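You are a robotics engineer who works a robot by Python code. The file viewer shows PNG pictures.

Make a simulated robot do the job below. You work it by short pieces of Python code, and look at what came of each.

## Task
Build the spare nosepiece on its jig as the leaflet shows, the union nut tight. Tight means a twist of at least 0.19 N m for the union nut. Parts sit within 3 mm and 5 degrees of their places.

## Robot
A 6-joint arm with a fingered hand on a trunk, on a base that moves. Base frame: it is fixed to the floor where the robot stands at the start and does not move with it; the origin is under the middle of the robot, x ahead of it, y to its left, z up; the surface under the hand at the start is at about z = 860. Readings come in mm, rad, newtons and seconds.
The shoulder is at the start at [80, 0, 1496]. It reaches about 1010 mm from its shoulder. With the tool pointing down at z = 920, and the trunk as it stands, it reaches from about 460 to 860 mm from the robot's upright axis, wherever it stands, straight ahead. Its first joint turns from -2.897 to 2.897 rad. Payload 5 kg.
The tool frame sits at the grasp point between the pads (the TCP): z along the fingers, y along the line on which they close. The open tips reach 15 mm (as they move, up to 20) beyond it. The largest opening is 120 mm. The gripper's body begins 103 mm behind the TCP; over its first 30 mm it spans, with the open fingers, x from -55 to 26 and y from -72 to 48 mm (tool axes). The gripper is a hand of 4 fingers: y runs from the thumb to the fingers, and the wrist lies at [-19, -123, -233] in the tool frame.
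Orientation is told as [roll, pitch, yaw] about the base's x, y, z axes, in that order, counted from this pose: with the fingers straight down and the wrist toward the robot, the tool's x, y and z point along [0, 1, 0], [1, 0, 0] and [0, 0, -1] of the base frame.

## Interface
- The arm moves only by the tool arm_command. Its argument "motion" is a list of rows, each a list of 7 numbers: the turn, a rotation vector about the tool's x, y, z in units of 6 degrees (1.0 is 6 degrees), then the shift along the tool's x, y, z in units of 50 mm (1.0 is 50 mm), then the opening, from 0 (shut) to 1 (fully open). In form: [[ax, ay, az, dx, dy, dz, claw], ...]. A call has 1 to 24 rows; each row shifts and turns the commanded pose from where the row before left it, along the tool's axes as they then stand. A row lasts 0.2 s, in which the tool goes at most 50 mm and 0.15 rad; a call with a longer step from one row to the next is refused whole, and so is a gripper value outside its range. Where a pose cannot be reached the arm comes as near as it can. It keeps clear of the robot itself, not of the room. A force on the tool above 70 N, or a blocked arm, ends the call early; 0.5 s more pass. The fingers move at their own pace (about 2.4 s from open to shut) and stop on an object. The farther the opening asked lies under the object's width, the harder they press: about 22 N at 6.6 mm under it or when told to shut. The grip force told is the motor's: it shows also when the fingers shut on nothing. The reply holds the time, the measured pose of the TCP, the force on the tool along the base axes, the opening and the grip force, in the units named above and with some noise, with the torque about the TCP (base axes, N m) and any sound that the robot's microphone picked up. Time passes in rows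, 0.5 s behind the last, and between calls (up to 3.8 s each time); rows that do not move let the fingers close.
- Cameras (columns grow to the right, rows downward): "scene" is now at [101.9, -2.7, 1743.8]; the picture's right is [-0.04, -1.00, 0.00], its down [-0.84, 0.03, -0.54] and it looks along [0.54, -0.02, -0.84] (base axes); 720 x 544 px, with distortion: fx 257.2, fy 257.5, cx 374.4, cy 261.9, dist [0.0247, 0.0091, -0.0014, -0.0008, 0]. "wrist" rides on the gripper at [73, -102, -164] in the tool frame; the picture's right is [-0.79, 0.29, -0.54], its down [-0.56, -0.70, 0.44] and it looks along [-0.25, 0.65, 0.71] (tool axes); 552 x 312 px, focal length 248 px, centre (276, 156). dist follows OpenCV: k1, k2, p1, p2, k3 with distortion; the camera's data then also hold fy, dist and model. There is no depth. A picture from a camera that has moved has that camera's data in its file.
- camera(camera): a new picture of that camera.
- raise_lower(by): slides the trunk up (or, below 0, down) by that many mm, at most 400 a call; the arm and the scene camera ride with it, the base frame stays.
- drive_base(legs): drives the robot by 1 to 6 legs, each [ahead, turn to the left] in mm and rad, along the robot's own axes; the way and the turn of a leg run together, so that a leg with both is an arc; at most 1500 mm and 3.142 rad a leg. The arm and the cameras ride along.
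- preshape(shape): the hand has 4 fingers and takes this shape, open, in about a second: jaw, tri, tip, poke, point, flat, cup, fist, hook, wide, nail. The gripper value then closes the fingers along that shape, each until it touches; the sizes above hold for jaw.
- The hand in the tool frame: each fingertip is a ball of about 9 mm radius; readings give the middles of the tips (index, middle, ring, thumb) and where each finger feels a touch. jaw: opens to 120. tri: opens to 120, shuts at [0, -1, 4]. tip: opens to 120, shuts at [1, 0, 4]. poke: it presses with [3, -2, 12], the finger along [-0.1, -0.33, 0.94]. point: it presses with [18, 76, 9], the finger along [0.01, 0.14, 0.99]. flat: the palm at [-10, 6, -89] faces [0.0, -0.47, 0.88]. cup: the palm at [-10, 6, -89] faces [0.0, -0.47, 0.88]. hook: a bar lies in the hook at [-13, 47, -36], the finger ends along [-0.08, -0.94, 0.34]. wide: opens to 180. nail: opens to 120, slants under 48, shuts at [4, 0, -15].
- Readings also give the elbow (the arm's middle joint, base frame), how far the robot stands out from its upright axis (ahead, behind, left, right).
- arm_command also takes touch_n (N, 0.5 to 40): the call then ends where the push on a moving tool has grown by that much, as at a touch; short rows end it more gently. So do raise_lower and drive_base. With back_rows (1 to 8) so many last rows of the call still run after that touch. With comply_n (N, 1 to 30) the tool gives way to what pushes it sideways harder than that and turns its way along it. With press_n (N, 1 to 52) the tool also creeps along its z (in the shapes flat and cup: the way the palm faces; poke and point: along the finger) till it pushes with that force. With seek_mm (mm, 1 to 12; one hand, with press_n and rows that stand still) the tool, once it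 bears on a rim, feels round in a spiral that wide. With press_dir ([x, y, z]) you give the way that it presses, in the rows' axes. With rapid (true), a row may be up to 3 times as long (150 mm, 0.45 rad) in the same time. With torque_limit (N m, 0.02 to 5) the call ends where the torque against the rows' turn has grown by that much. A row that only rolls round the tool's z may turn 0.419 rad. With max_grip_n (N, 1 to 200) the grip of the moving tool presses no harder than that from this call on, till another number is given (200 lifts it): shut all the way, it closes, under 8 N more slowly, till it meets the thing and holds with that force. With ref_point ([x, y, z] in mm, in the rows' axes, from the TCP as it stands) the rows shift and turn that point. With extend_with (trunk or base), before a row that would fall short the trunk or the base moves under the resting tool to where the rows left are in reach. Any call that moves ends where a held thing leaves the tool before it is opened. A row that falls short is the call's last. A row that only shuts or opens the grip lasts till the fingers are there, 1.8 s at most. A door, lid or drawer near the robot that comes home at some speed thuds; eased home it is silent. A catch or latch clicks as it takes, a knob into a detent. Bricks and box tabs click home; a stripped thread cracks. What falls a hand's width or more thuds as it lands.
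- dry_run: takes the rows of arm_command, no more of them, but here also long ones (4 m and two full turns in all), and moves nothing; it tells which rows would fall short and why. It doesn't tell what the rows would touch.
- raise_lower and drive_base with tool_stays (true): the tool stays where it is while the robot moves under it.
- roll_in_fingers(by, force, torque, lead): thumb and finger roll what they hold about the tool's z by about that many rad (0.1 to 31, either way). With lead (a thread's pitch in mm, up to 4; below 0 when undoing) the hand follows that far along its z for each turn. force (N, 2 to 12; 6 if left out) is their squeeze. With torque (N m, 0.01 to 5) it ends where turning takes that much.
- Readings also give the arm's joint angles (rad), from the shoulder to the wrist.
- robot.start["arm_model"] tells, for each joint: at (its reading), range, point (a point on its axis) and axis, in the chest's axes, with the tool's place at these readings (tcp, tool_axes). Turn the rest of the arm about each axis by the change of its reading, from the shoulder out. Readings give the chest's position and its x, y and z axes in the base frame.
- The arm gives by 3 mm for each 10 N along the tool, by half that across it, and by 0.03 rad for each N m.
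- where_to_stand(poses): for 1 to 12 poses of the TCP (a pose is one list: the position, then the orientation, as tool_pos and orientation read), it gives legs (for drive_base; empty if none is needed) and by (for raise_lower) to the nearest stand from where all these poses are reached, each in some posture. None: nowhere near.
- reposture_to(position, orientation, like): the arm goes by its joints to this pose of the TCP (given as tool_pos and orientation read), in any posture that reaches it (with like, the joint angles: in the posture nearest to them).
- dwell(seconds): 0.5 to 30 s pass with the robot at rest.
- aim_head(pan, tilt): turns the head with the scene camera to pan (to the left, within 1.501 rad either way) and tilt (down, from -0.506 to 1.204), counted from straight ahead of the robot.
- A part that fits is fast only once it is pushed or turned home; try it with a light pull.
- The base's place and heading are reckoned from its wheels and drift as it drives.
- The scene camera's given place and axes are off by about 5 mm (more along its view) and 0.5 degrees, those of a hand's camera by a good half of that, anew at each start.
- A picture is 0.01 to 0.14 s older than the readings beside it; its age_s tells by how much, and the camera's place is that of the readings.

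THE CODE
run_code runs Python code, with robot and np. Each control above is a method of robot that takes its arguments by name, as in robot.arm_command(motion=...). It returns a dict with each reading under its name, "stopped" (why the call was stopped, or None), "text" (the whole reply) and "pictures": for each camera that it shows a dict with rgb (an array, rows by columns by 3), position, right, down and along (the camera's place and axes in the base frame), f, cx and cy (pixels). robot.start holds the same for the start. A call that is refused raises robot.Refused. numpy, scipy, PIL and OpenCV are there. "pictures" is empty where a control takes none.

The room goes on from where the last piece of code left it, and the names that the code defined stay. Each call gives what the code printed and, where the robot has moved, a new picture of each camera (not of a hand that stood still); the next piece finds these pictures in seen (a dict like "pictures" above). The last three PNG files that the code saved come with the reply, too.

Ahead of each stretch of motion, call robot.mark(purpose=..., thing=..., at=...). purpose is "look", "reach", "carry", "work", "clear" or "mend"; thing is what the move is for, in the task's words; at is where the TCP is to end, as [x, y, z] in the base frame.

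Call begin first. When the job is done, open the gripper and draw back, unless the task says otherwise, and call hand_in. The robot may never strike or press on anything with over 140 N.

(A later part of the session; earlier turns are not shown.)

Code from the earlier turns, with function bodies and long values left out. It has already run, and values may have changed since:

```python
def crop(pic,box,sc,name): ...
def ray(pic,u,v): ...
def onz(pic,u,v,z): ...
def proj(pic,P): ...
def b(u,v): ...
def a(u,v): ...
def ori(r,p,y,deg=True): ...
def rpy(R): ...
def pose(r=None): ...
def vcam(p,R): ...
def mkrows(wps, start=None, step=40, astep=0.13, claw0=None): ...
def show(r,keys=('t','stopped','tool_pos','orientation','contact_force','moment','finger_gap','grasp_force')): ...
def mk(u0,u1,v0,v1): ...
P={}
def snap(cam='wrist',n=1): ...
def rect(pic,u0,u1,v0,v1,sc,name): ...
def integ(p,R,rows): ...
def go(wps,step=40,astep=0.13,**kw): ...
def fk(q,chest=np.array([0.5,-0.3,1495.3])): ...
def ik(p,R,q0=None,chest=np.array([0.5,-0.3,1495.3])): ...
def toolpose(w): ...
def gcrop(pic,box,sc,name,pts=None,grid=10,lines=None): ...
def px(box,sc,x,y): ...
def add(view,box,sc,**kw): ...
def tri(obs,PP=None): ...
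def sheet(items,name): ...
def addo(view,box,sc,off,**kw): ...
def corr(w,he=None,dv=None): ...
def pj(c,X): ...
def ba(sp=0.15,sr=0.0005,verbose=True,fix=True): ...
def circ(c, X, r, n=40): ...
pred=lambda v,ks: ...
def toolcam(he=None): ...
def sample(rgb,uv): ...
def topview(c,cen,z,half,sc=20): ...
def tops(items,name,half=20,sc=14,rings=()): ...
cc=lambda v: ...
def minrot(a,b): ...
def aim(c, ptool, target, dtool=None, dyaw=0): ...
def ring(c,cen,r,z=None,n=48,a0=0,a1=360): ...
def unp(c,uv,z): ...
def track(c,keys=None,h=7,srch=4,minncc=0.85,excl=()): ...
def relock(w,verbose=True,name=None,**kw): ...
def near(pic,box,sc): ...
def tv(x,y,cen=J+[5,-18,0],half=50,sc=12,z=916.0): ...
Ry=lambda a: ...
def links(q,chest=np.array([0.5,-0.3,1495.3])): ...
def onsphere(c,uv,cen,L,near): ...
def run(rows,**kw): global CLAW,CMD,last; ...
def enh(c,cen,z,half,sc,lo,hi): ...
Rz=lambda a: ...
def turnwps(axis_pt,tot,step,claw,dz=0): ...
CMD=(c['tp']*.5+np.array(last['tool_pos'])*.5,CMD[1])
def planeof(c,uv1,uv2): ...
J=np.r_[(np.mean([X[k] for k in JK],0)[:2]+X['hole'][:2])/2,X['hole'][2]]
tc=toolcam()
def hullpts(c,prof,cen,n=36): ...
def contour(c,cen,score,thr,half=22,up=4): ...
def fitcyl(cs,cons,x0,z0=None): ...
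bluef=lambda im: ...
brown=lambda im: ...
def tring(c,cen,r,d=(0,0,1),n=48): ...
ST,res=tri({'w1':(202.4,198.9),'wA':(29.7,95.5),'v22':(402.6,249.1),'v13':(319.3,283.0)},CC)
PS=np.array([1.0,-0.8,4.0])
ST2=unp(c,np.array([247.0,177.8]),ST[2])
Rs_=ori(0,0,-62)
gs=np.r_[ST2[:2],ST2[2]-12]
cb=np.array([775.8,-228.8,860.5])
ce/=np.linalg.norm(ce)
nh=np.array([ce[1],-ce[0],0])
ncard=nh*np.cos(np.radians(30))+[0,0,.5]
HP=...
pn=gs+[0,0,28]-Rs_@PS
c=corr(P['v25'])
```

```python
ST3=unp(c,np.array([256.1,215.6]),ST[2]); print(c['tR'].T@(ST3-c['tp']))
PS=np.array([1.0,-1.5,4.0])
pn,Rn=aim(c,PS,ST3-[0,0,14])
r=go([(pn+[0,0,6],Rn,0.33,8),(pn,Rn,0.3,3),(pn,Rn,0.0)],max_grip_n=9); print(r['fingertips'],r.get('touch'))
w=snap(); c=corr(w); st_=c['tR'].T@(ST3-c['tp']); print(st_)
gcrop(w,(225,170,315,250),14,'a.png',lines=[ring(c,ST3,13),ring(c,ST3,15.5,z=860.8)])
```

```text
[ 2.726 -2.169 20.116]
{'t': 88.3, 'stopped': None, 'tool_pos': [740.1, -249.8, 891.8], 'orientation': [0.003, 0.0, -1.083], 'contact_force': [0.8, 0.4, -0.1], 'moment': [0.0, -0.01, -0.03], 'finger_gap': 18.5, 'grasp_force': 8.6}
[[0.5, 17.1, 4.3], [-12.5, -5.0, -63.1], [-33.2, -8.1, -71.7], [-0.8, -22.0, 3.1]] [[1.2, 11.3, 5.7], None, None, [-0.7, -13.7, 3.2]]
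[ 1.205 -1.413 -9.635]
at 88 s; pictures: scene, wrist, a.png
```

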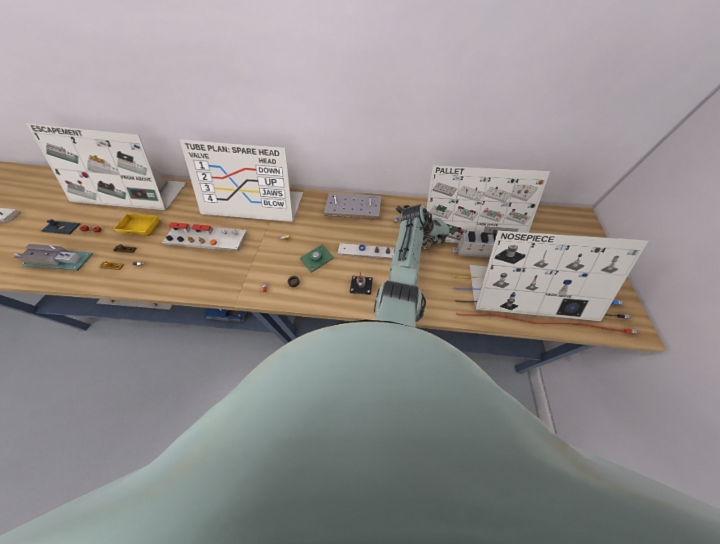

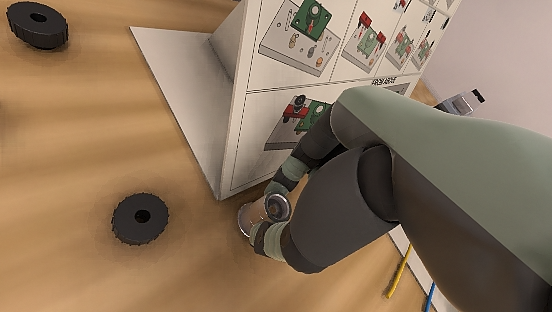

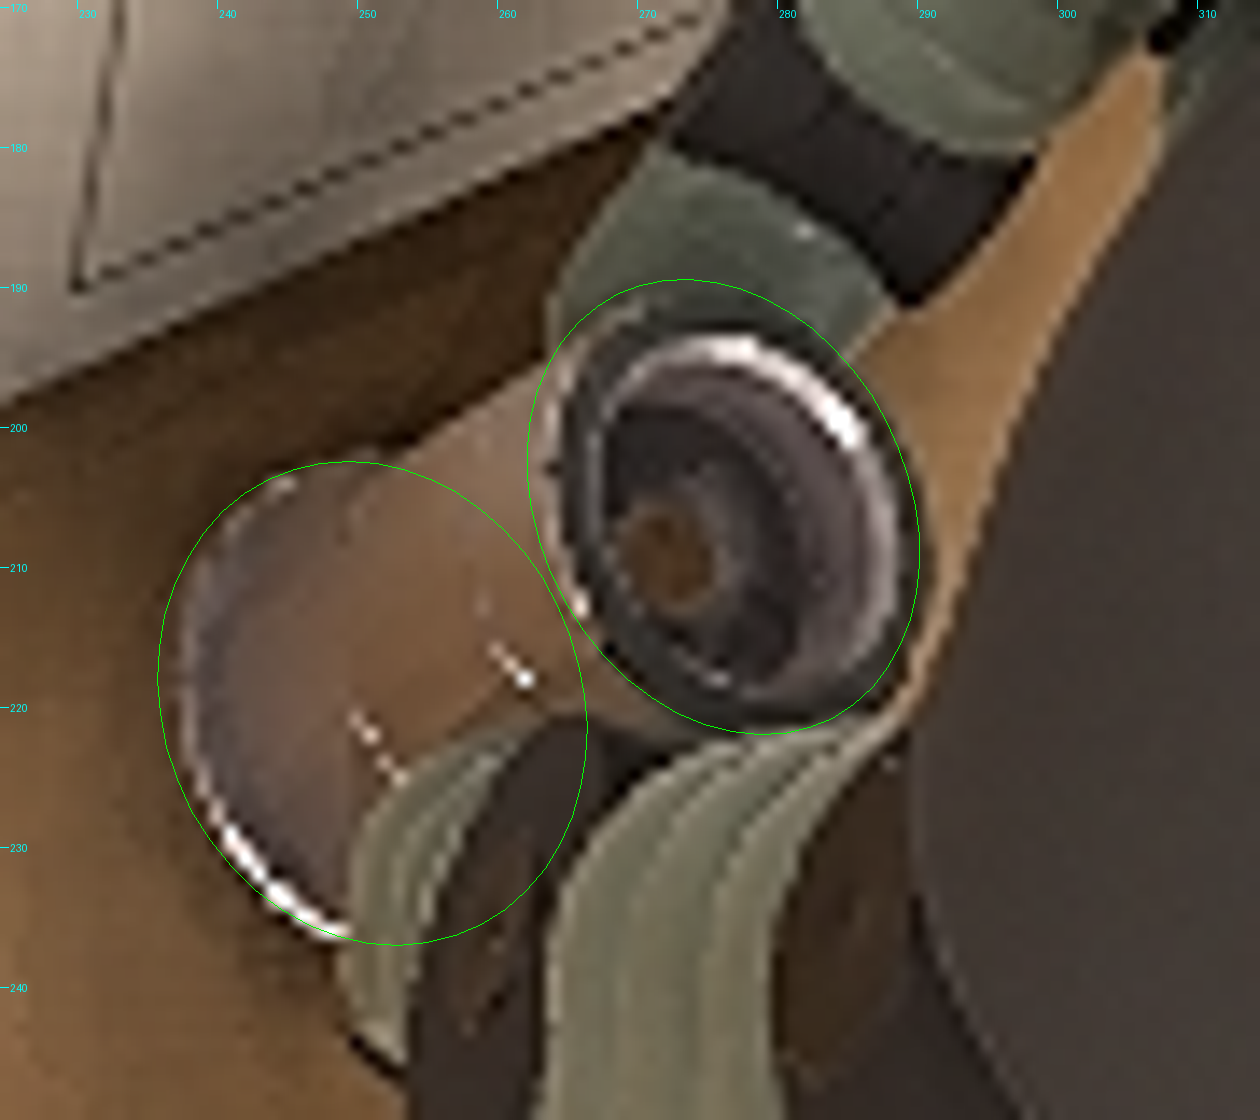

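```python
P['t3']=w
sb=np.array([0.5,-1.6,31.5]); Rg=ori(0,0,-15); pn=J+[-1.3,0,67]-Rg@sb
robot.mark(purpose='carry',thing='sleeve',at=(J-Rg@sb).tolist())
r=go([(CMD[0]+[0,0,10],None,0,5),(CMD[0]+[-15,10,55],ori(0,0,-58),0,24),((620,-80,1005),ori(0,0,-28),0,40),(pn+[8,-16,6],Rg,0,30),(pn,Rg,0,8)]); print(r['fingertips'],r.get('touch'))
```

```text
{'t': 92.2, 'stopped': None, 'tool_pos': [561.0, 30.6, 1009.1], 'orientation': [-0.004, 0.0, -0.261], 'contact_force': [0.1, 0.6, -1.1], 'moment': [0.0, 0.01, 0.02], 'finger_gap': 19.5, 'grasp_force': 9.3}
[[1.7, 16.2, 5.8], [-10.4, -1.2, -69.0], [-32.5, -5.2, -78.7], [0.8, -22.3, 4.3]] [[2.2, 10.0, 5.3], None, None, [0.5, -15.1, 4.3]]
at 92 s; pictures: scene, wrist
```

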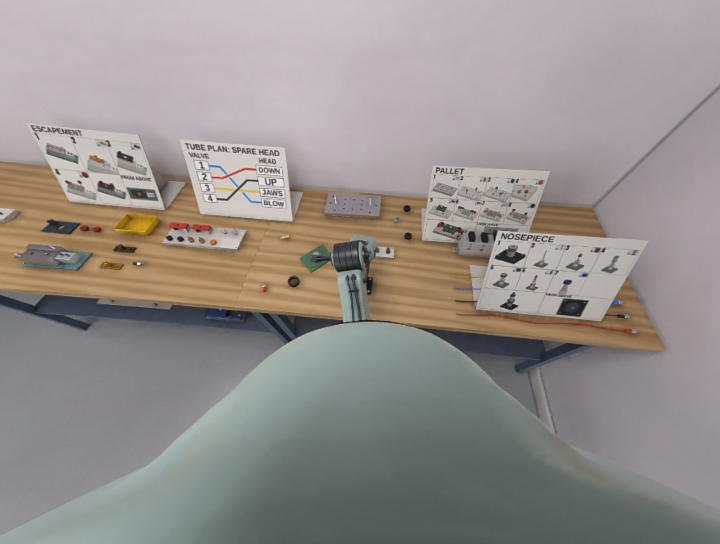

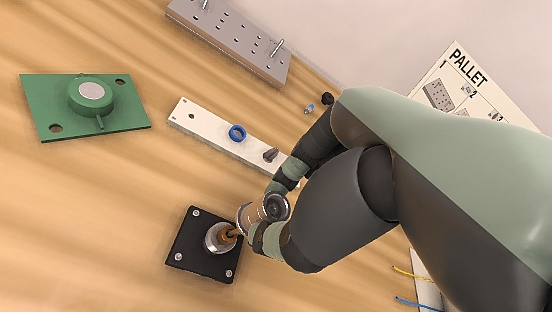

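```python
c=relock(seen['wrist'],name='v26',minncc=0.8,excl=['jFR']); print(c['tp'],rpy(c['tR']),CMD[0])
TIP=J+[-2.6,0,60]
gcrop(P['v26'],(205,180,300,255),14,'a.png',lines=[tring(c,sb,15.3),tring(c,sb-[0,0,41.1],12.9),pj(c,np.array([J-[-.3,0,0],TIP])),ring(c,J+[0,0,16],8.5)])
gcrop(P['v26'],(205,180,300,255),14,'b.png')
```

```text
relock 24 [-0.647  0.042 -0.13 ] [-0.698 -1.151  0.172] rms 0.24 {'jFL': [0.0, 0.0], 'jNL': [-0.1, 0.1], 'jNR': [-0.2, -0.0], 'cFL': [0.0, -0.2], 'g4': [0.8, 0.4]}
[ 562.159   31.222 1009.092] [-0.001 -0.001 -0.26 ] [ 561.052   30.477 1009.655]
at 92 s; pictures: a.png, b.png
```

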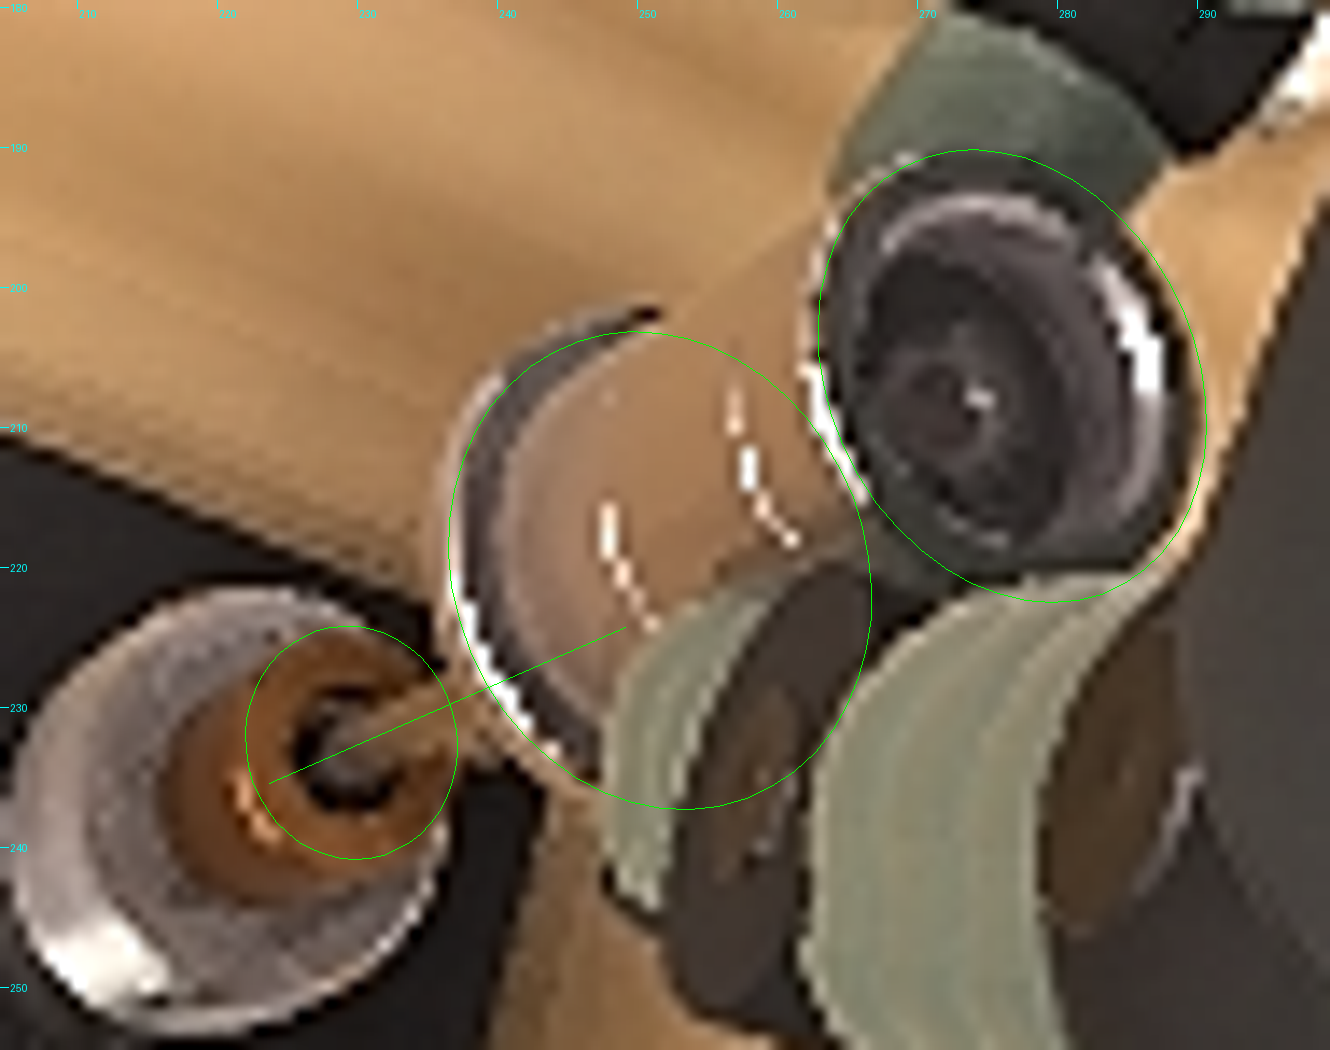

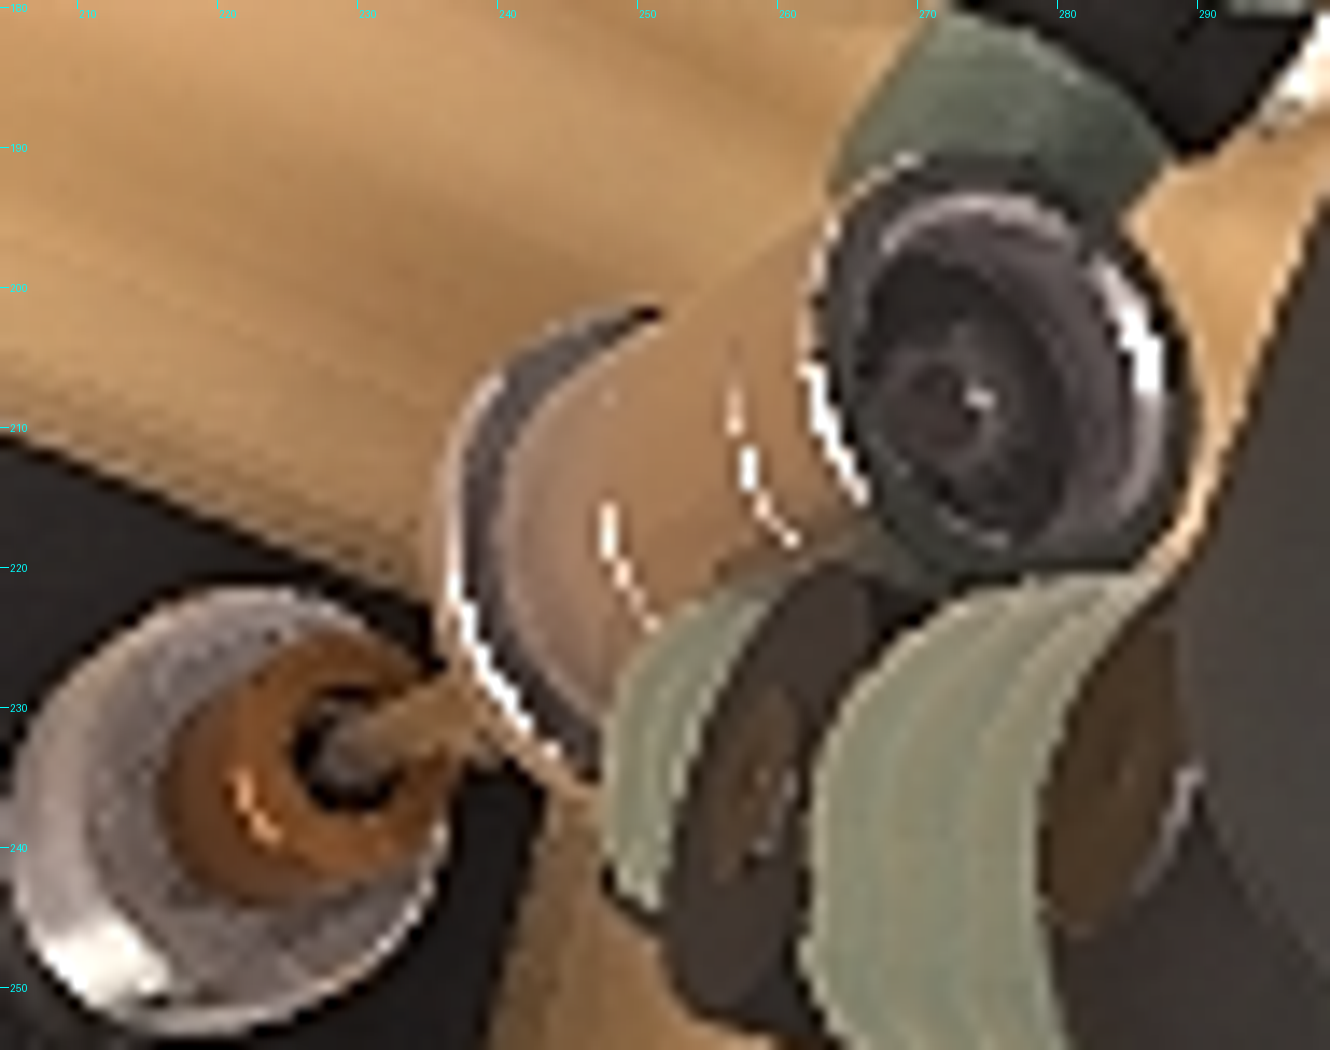

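```python
sb=np.array([1.4,-1.5,31.5])
p1,Rn=aim(c,sb,J+[-1.9,0,58]); p2,_=aim(c,sb,J+[-1.9,0,25]); p3,_=aim(c,sb,J+[-0.3,0,18]); p4,_=aim(c,sb,J+[-0.1,0,-1.5])
r=go([(p1,Rn,0,5),(p2,Rn,0,4.5),(p3,Rn,0,2.4),(p4,Rn,0,2.2)],touch_n=2.5); print(r['fingertips'],r.get('touch'))
w=snap(); c=relock(w,minncc=0.8,excl=['jFR']); print(c['tp']+c['tR']@sb-J)
gcrop(w,(215,175,315,255),13,'a.png',lines=[ring(c,J,15.4),ring(c,J+[0,0,41.1],12.9)])
```

```text
{'t': 97.1, 'stopped': None, 'tool_pos': [562.1, 27.7, 940.5], 'orientation': [-0.002, -0.001, -0.261], 'contact_force': [1.1, 0.1, 1.3], 'moment': [0.01, -0.01, 0.01], 'finger_gap': 19.0, 'grasp_force': 9.0}
[[1.7, 16.2, 5.8], [-10.4, -1.2, -69.0], [-32.5, -5.2, -78.7], [0.9, -21.9, 3.2]] [[2.0, 11.4, 4.6], None, None, [0.4, -14.3, 3.0]]
relock 14 [-0.381  0.885 -0.34 ] [ 0.107 -0.255 -1.268] rms 0.24 {'jFL': [-0.2, 0.1], 'jNL': [-0.1, 0.1], 'cFL': [-0.0, -0.1], 'g3': [0.6, 0.2], 'g4': [0.9, -0.1]}
[ 0.219 -1.238 -1.316]
at 97 s; pictures: scene, wrist, a.png
```

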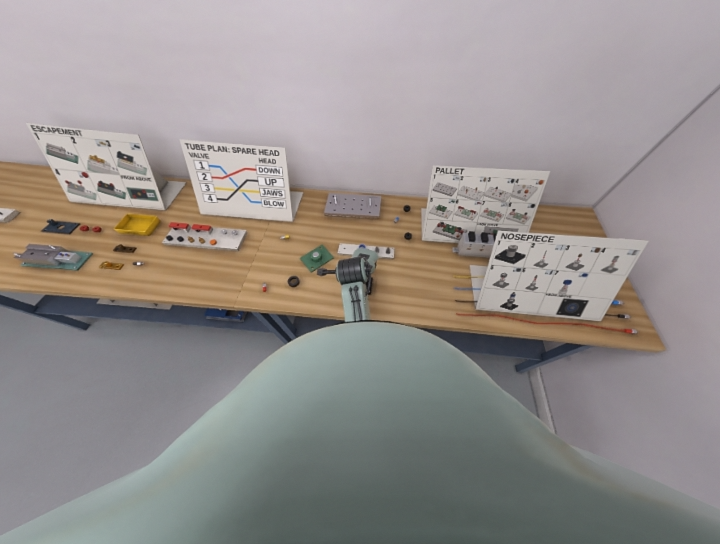

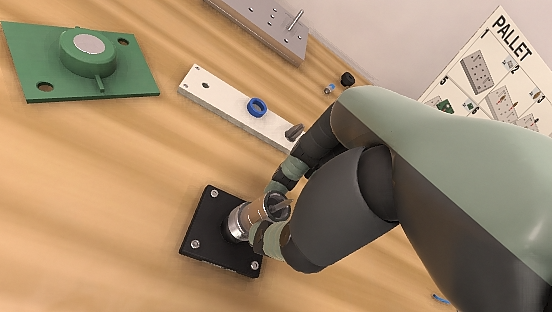

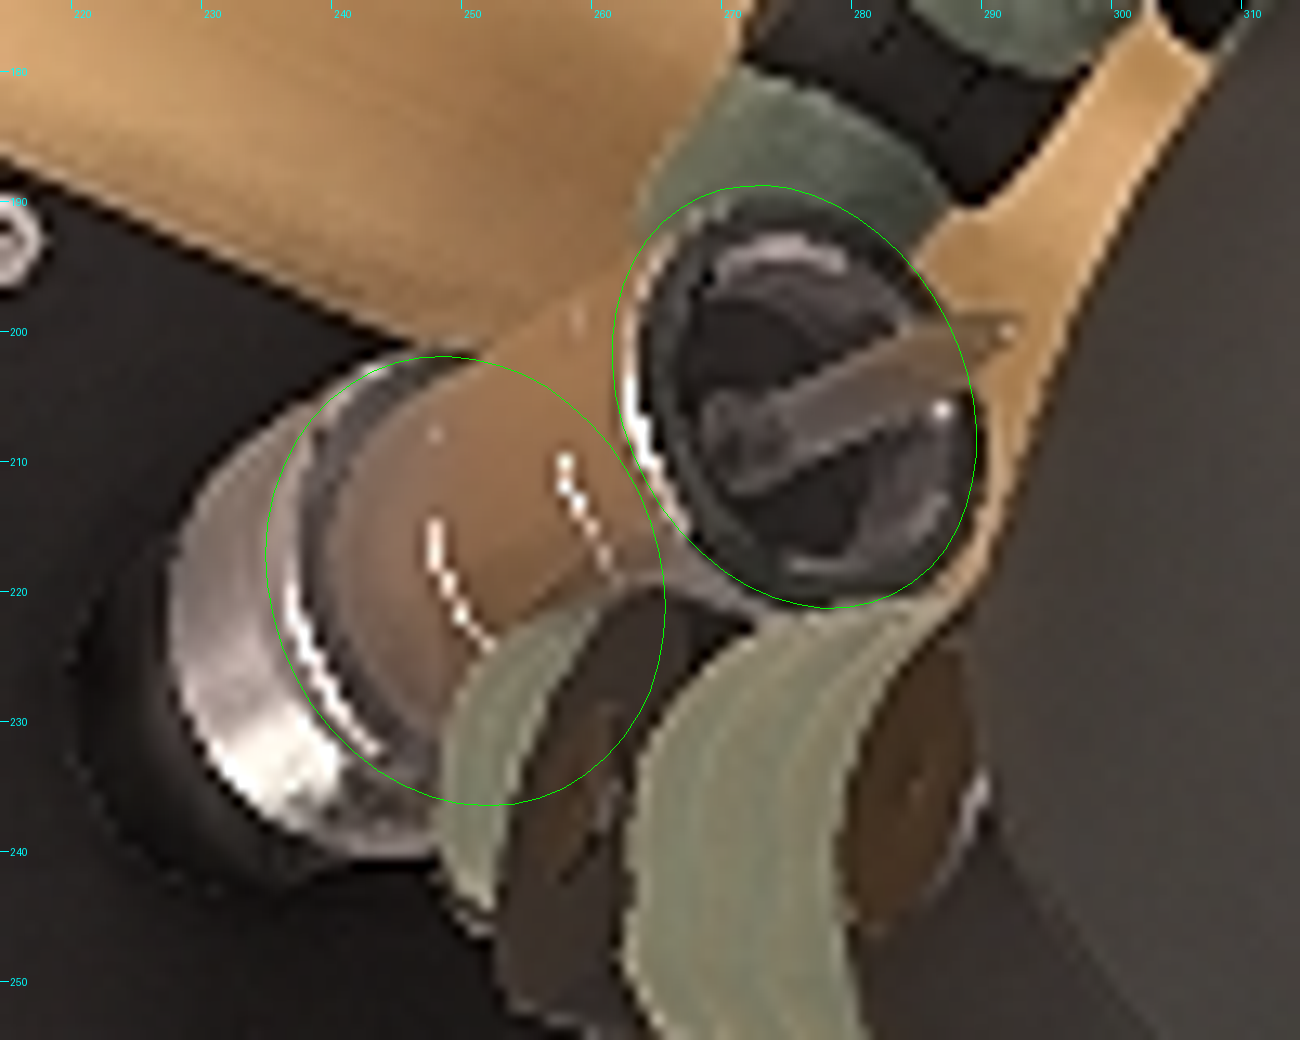

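```python
print(CMD[0])
for v in P:
    if v[0] in 'vw' and P[v] is not None:
        c_=cc(v)
        if (np.array([589,290,870])-c_['position'])@c_['along']>50:
            u=pj(c_,np.array([589,290,870.]))[0]
            if 0<u[0]<552 and 0<u[1]<312: print(v,u)
print(sheet([('w0',(28,280,85,312),9),('v10',(155,168,195,203),12),('v11',(148,157,188,193),12)],'a.png'))
rect(P['wA'],25,105,135,185,14,'b.png')
```

```text
[560.811  28.939 941.721]
w0 [ 59.358 302.012]
v10 [176.894 182.342]
v11 [170.558 172.063]
v12 [170.572 171.912]
[0, 513, 993]
at 97 s; pictures: a.png, b.png
```

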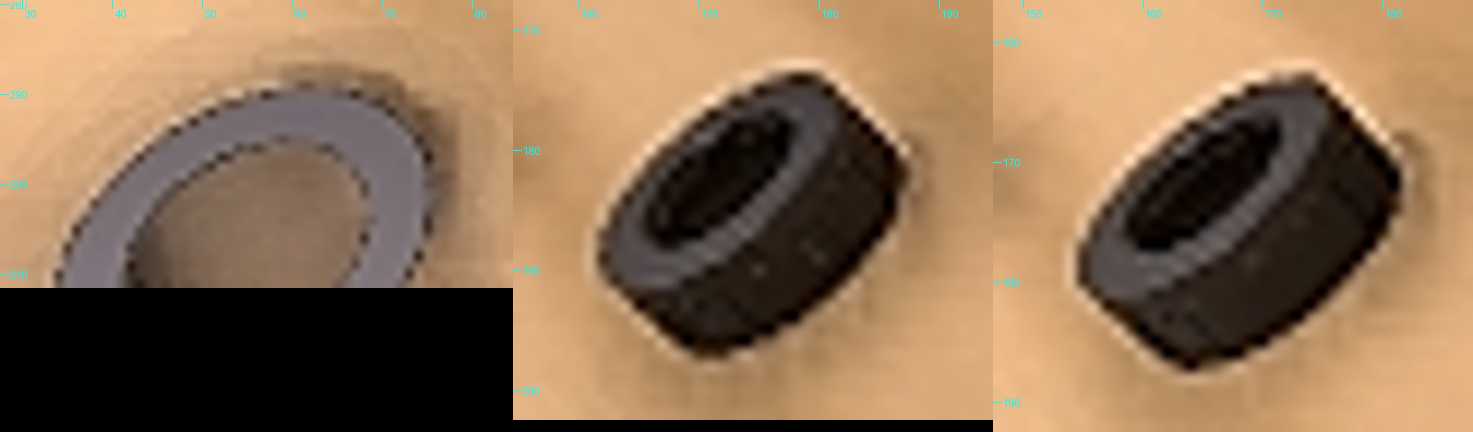

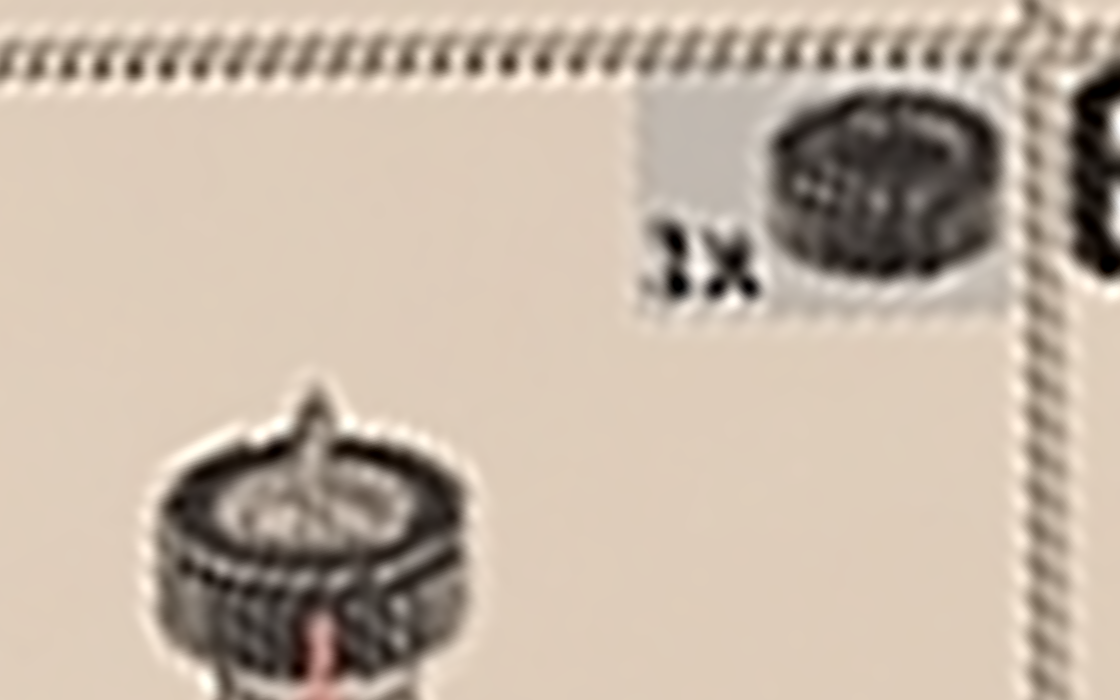

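```python
CC={v:cc(v) for v in('w0','v10','v11')}
NT,res=tri({'w0':(54.4,306.5),'v10':(171.9,182.5),'v11':(165.2,172.0)},CC); print(NT,res)
robot.mark(purpose='clear',thing='sleeve',at=[561,29,992])
r=go([(CMD[0],None,0.28),(CMD[0]+[0,0,1],None,0.36),(CMD[0]+[0,0,52],None,0.44,17)])
P['t4']=snap()
Rn_=ori(0,0,10); PN=np.array([0.6,-1.5,4.0]); gn=NT-[0,0,6]
robot.mark(purpose='reach',thing='union nut',at=(gn-Rn_@PN).tolist())
r=go([((568,100,995),ori(0,0,-8),0.5,40),((586,262,950),ori(0,0,8),0.5,42),(gn-Rn_@PN+[0,0,28],Rn_,0.5,20)])
```

```text
[583.05  290.936 876.448] {'w0': [0.0, -0.0], 'v10': [-0.0, -0.1], 'v11': [0.0, 0.0]}
{'t': 99.5, 'stopped': None, 'tool_pos': [560.5, 27.9, 992.8], 'orientation': [-0.002, 0.0, -0.261], 'contact_force': [0.0, 0.2, 0.0], 'moment': [0.01, 0.02, 0.0], 'finger_gap': 51.7, 'grasp_force': 0.1}
{'t': 102.1, 'stopped': None, 'tool_pos': [587.5, 288.9, 900.5], 'orientation': [-0.004, -0.002, 0.175], 'contact_force': [0.4, 0.3, 0.6], 'moment': [0.01, 0.02, 0.01], 'finger_gap': 59.4, 'grasp_force': 0.1}
at 102 s; pictures: scene, wrist
```

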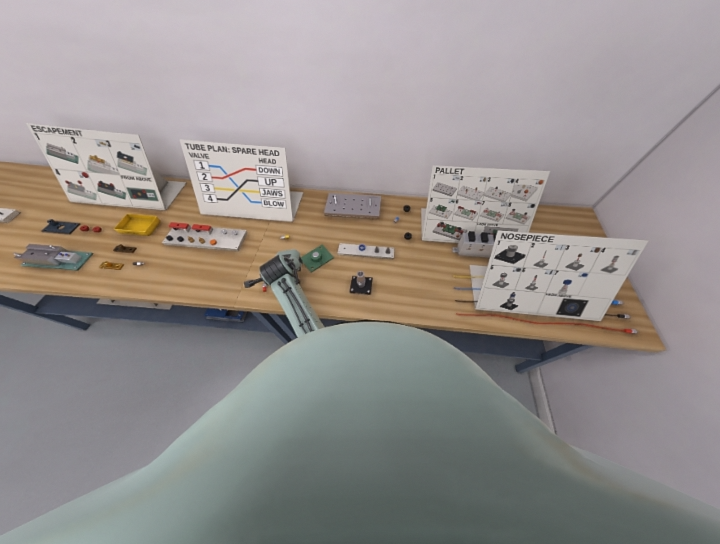

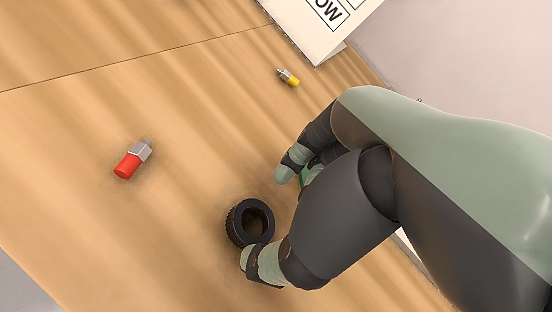

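```python
c1=relock(P['t4'],minncc=0.8,excl=['jFR'])
gcrop(P['t4'],(200,190,280,255),12,'b.png',lines=[ring(c1,J,15.4),ring(c1,J+[0,0,41.1],12.9),pj(c1,np.array([J,J+[0,0,60]]))])
c=relock(seen['wrist'],name='v27',minncc=0.8); P['v27']=seen['wrist']; print(c['tp'],rpy(c['tR']),CMD[0])
gcrop(P['v27'],(210,170,310,260),13,'a.png',lines=[ring(c,NT,20.5),ring(c,NT,13.5),ring(c,NT,20.5,z=860.8)])
```

```text
relock 21 [ 0.723 -0.078 -0.138] [-0.594 -2.147  0.371] rms 0.26 {'jFL': [0.0, 0.0], 'jNL': [-0.0, -0.0], 'jNR': [-0.1, -0.1], 'cFL': [-0.1, -0.2], 'g4': [1.0, 0.2]}
no features
[588.646 288.527 901.22 ] [-0.003 -0.002  0.174] [584.631 290.605 902.448]
at 102 s; pictures: b.png, a.png
```

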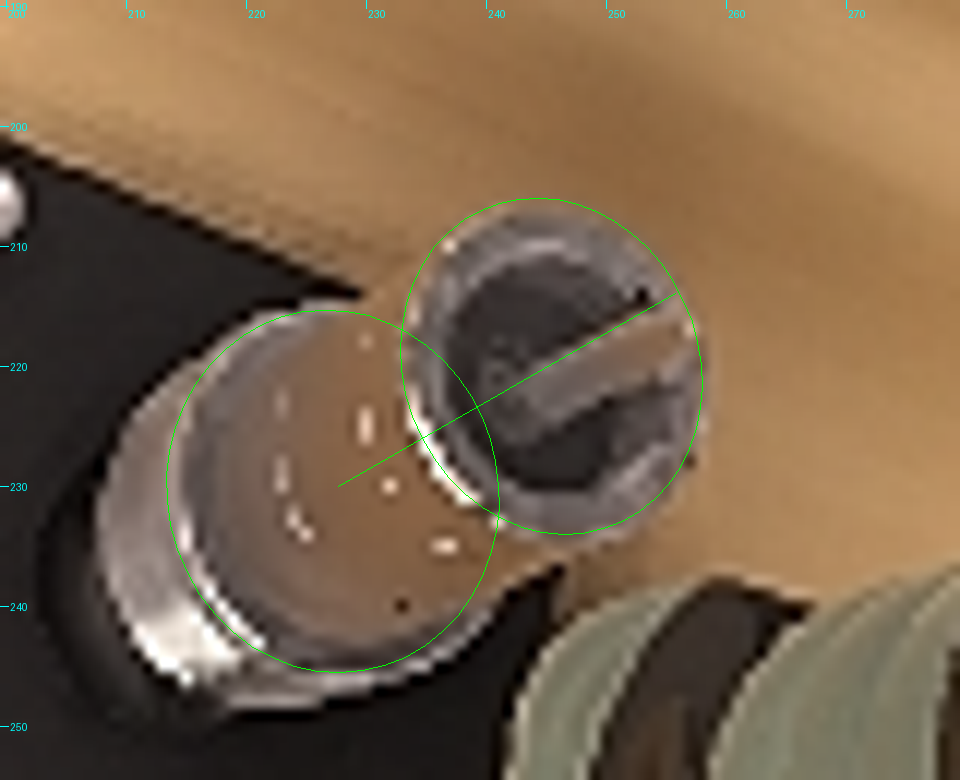

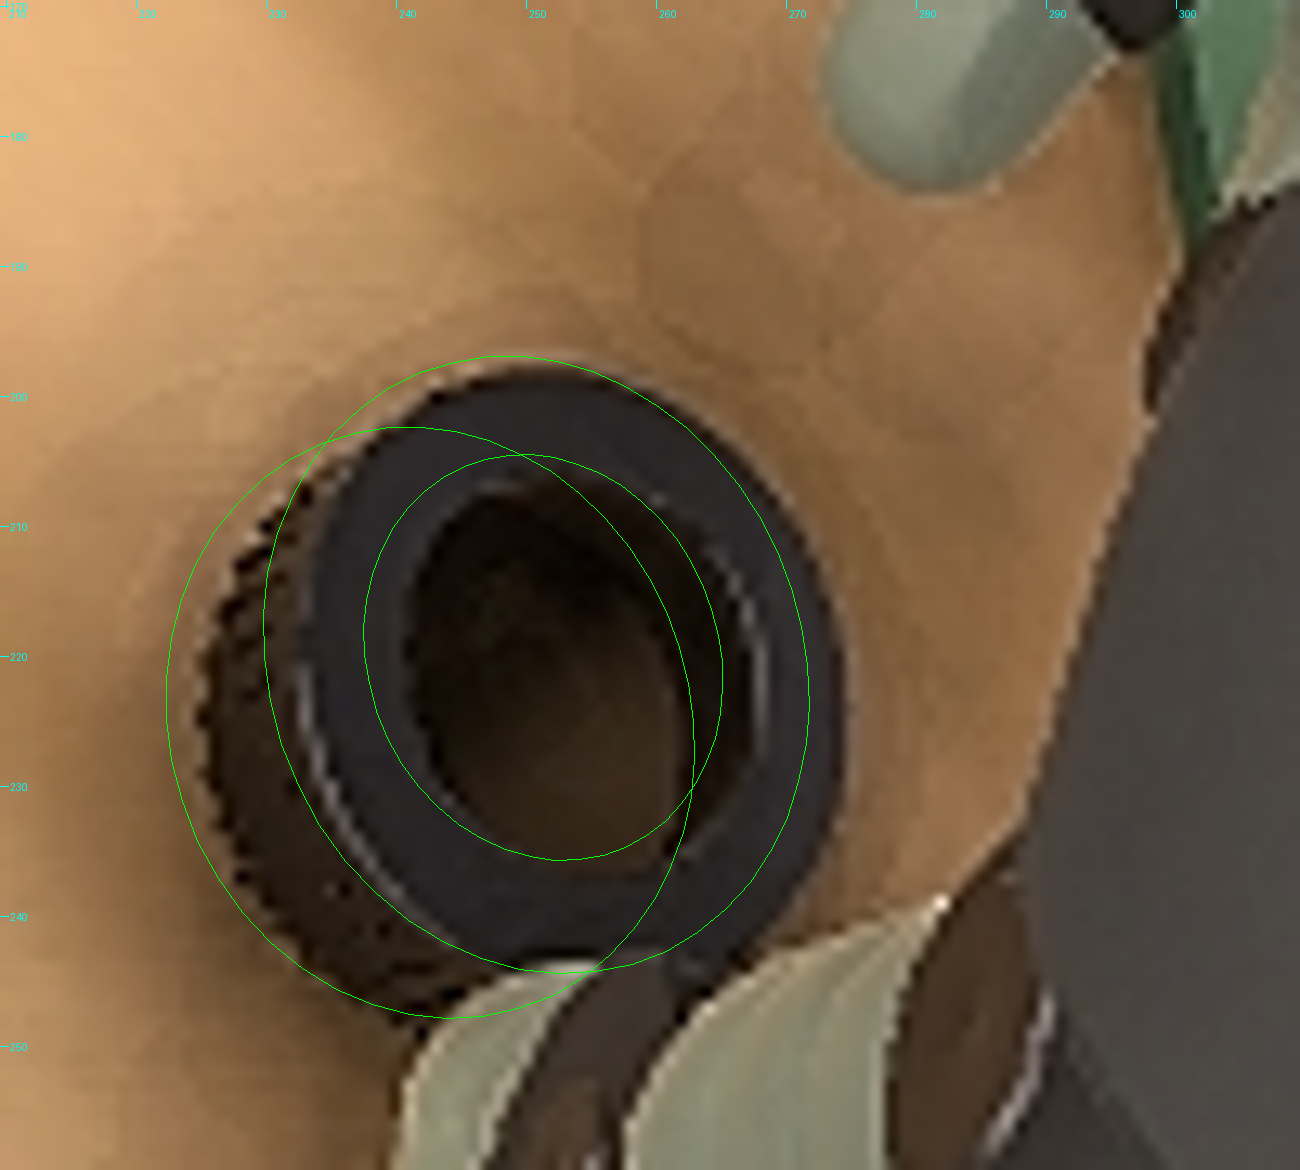

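```python
c=corr(P['v27']); c['tp']=c['tp'].copy()
NT2=unp(c,np.array([254.1,221.6]),NT[2]); nt=c['tR'].T@(NT2-c['tp']); print(nt)
pn,Rn=aim(c,PN,NT2-[0,0,5.0])
r=go([(pn+[0,0,6],Rn,0.48,7),(pn,Rn,0.44,2.5)],touch_n=3)
r=run([[0,0,0,0,0,0,0.0]],max_grip_n=8); show(r); print(r['fingertips'],r.get('touch'))
w=snap(); c=corr(w); nt=c['tR'].T@(NT2-c['tp']); print(nt)
gcrop(w,(225,165,325,255),13,'a.png',lines=[ring(c,NT2,20.5),ring(c,NT2,13.5),ring(c,NT2,20.5,z=860.8)])
```

```text
[ 0.699 -5.573 24.76 ]
{'t': 104.0, 'stopped': None, 'tool_pos': [582.0, 290.0, 876.1], 'orientation': [-0.004, -0.002, 0.175], 'contact_force': [-1.0, 1.0, -0.2], 'moment': [-0.01, 0.04, -0.01], 'finger_gap': 52.4, 'grasp_force': 0.1}
{'t': 105.5, 'stopped': None, 'tool_pos': [581.9, 289.9, 875.8], 'orientation': [-0.004, -0.002, 0.175], 'contact_force': [0.1, -0.2, -0.5], 'moment': [0.0, 0.02, 0.0], 'finger_gap': 37.7, 'grasp_force': 7.9}
[[0.3, 25.9, 4.8], [-11.5, -4.2, -62.0], [-33.2, -8.1, -71.3], [0.2, -29.2, 2.4]] [[-1.2, 20.2, 4.9], None, None, [2.6, -22.0, 3.1]]
[-2.845 -0.042 -0.315]
at 106 s; pictures: scene, wrist, a.png
```

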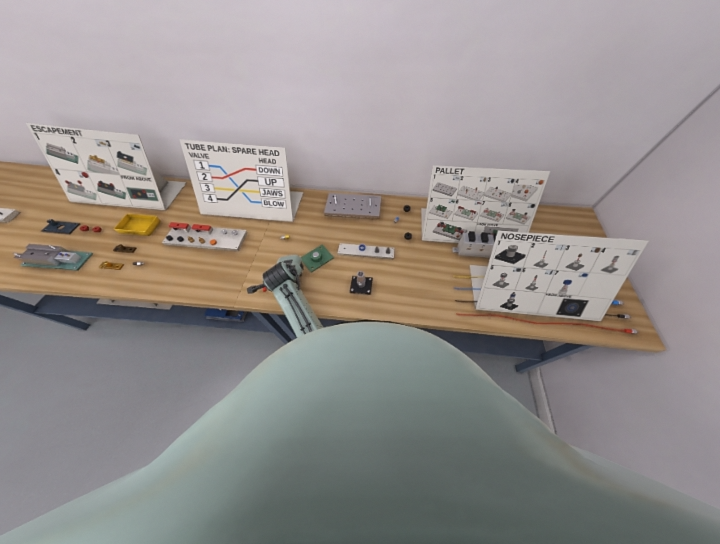

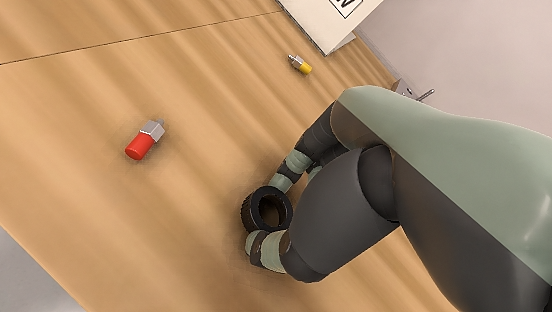

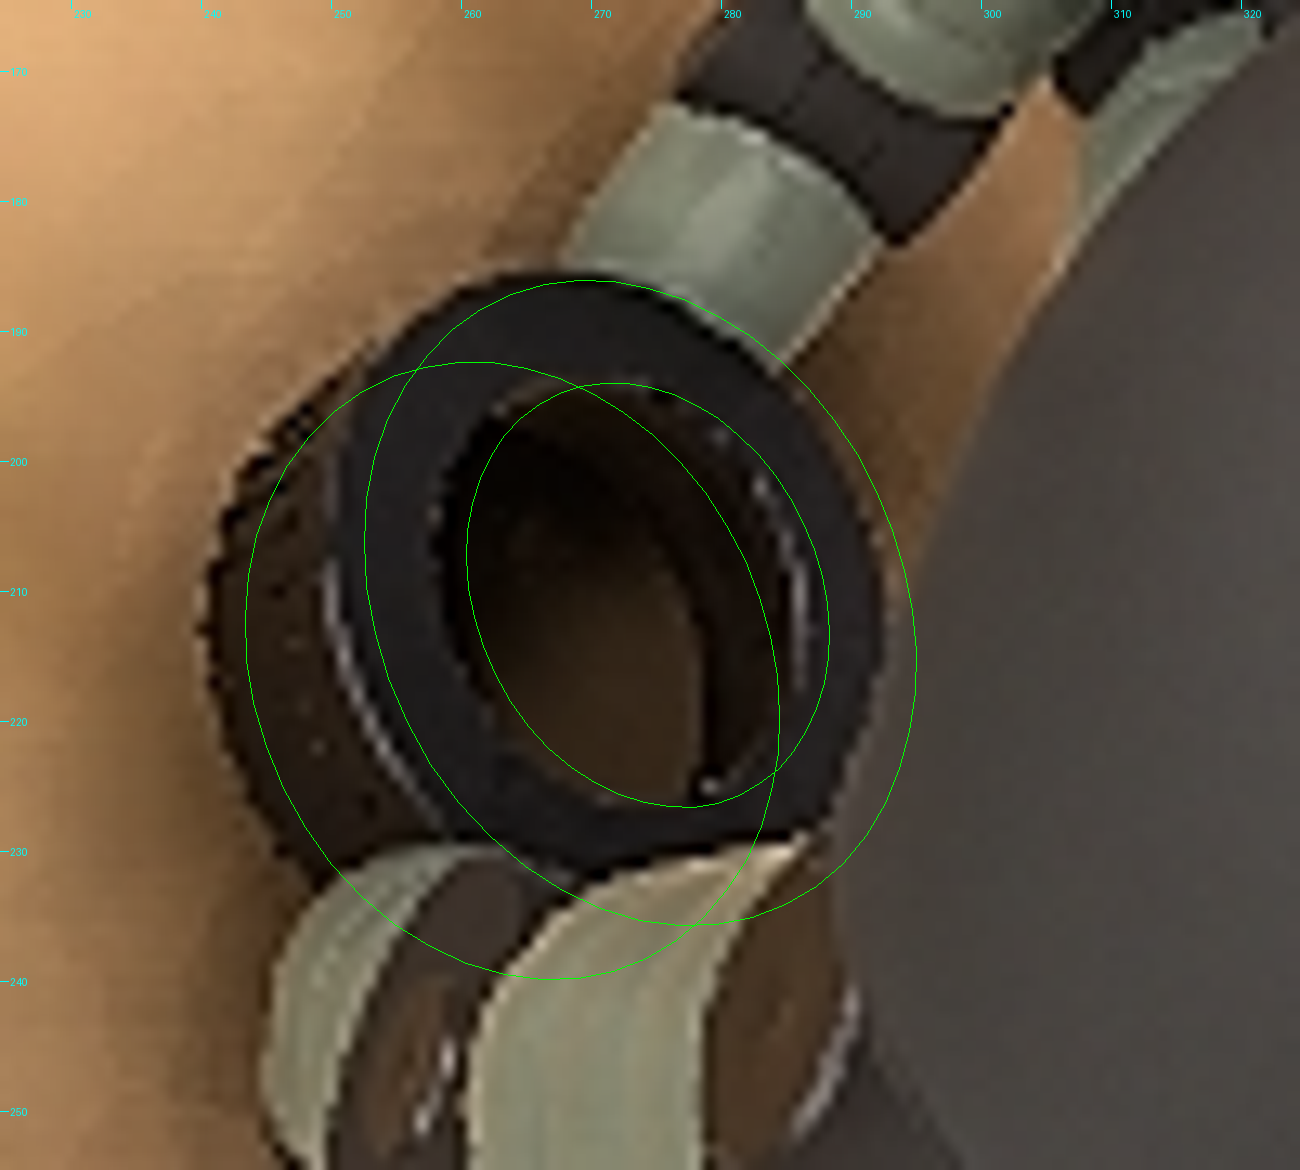

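```python
P['t5']=w; nt=onz(tc,271.6,209.6,-0.4); print(nt)
nb=nt+[0,0,15.8]; Rg=ori(0,0,0); pn=J+[0,-0.3,67]-Rg@nb
robot.mark(purpose='carry',thing='union nut',at=(J-Rg@nb).tolist())
r=go([(CMD[0]+[0,0,10],None,0,5),(CMD[0]+[-2,-20,55],ori(0,0,9),0,24),((566,110,995),ori(0,0,3),0,40),(pn+[1,14,5],Rg,0,30),(pn,Rg,0,8),(pn-[0,0,19],Rg,0,6)]); print(r['fingertips'],r.get('touch'))
```

```text
[-0.094 -1.48  -0.4  ]
{'t': 109.7, 'stopped': None, 'tool_pos': [565.2, 31.5, 972.5], 'orientation': [-0.002, 0.0, 0.0], 'contact_force': [-0.4, -0.5, -0.8], 'moment': [0.01, 0.0, 0.0], 'finger_gap': 36.6, 'grasp_force': 8.3}
[[0.3, 25.9, 4.8], [-11.0, -2.8, -68.1], [-33.2, -4.9, -78.0], [0.2, -29.2, 2.4]] [[-1.3, 19.7, 5.3], None, None, [0.7, -21.1, 2.7]]
at 110 s; pictures: scene, wrist
```

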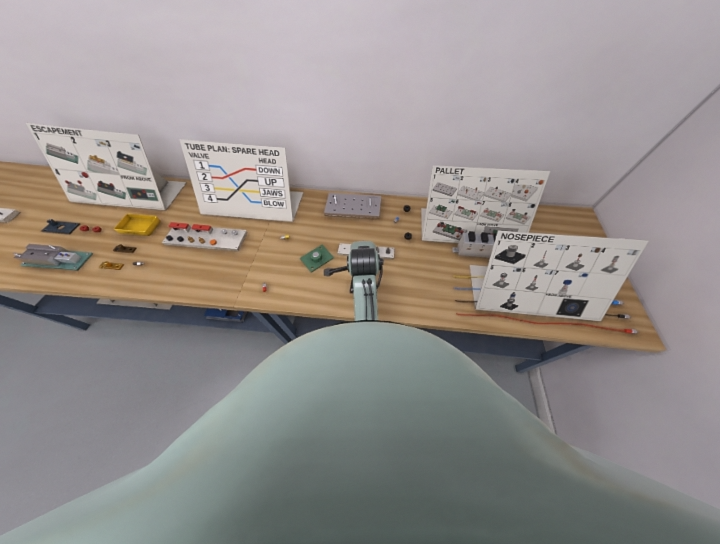

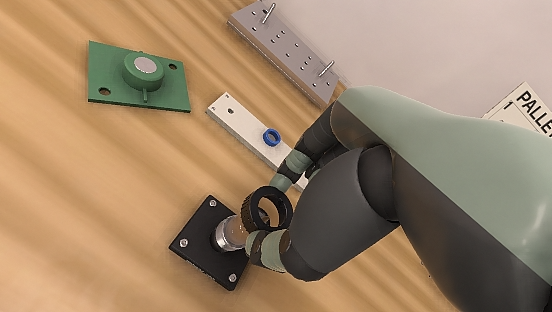

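```python
c=relock(seen['wrist'],name='v28',minncc=0.8,excl=['jFR']); print(c['tp'],rpy(c['tR']),CMD[0])
gcrop(P['v28'],(215,175,305,255),15,'a.png',lines=[tring(c,nb,20.6),tring(c,nt,20.3),tring(c,nt,13.5),ring(c,J+[0,0,41.1],12.9),ring(c,J,15.4)])
gcrop(P['v28'],(215,175,305,255),15,'b.png')
print(c['tp']+c['tR']@nb-J)
```

```text
relock 25 [ 0.19   0.468 -0.653] [ 0.13  -0.378  0.969] rms 0.16 {'jFL': [-0.1, 0.2], 'jNL': [0.1, 0.0], 'jNR': [-0.1, -0.1], 'cFL': [-0.3, -0.2]}
[565.383  31.388 973.923] [-0.003  0.     0.002] [562.416  31.168 974.555]
[ 2.966 -0.124 47.368]
at 110 s; pictures: a.png, b.png
```

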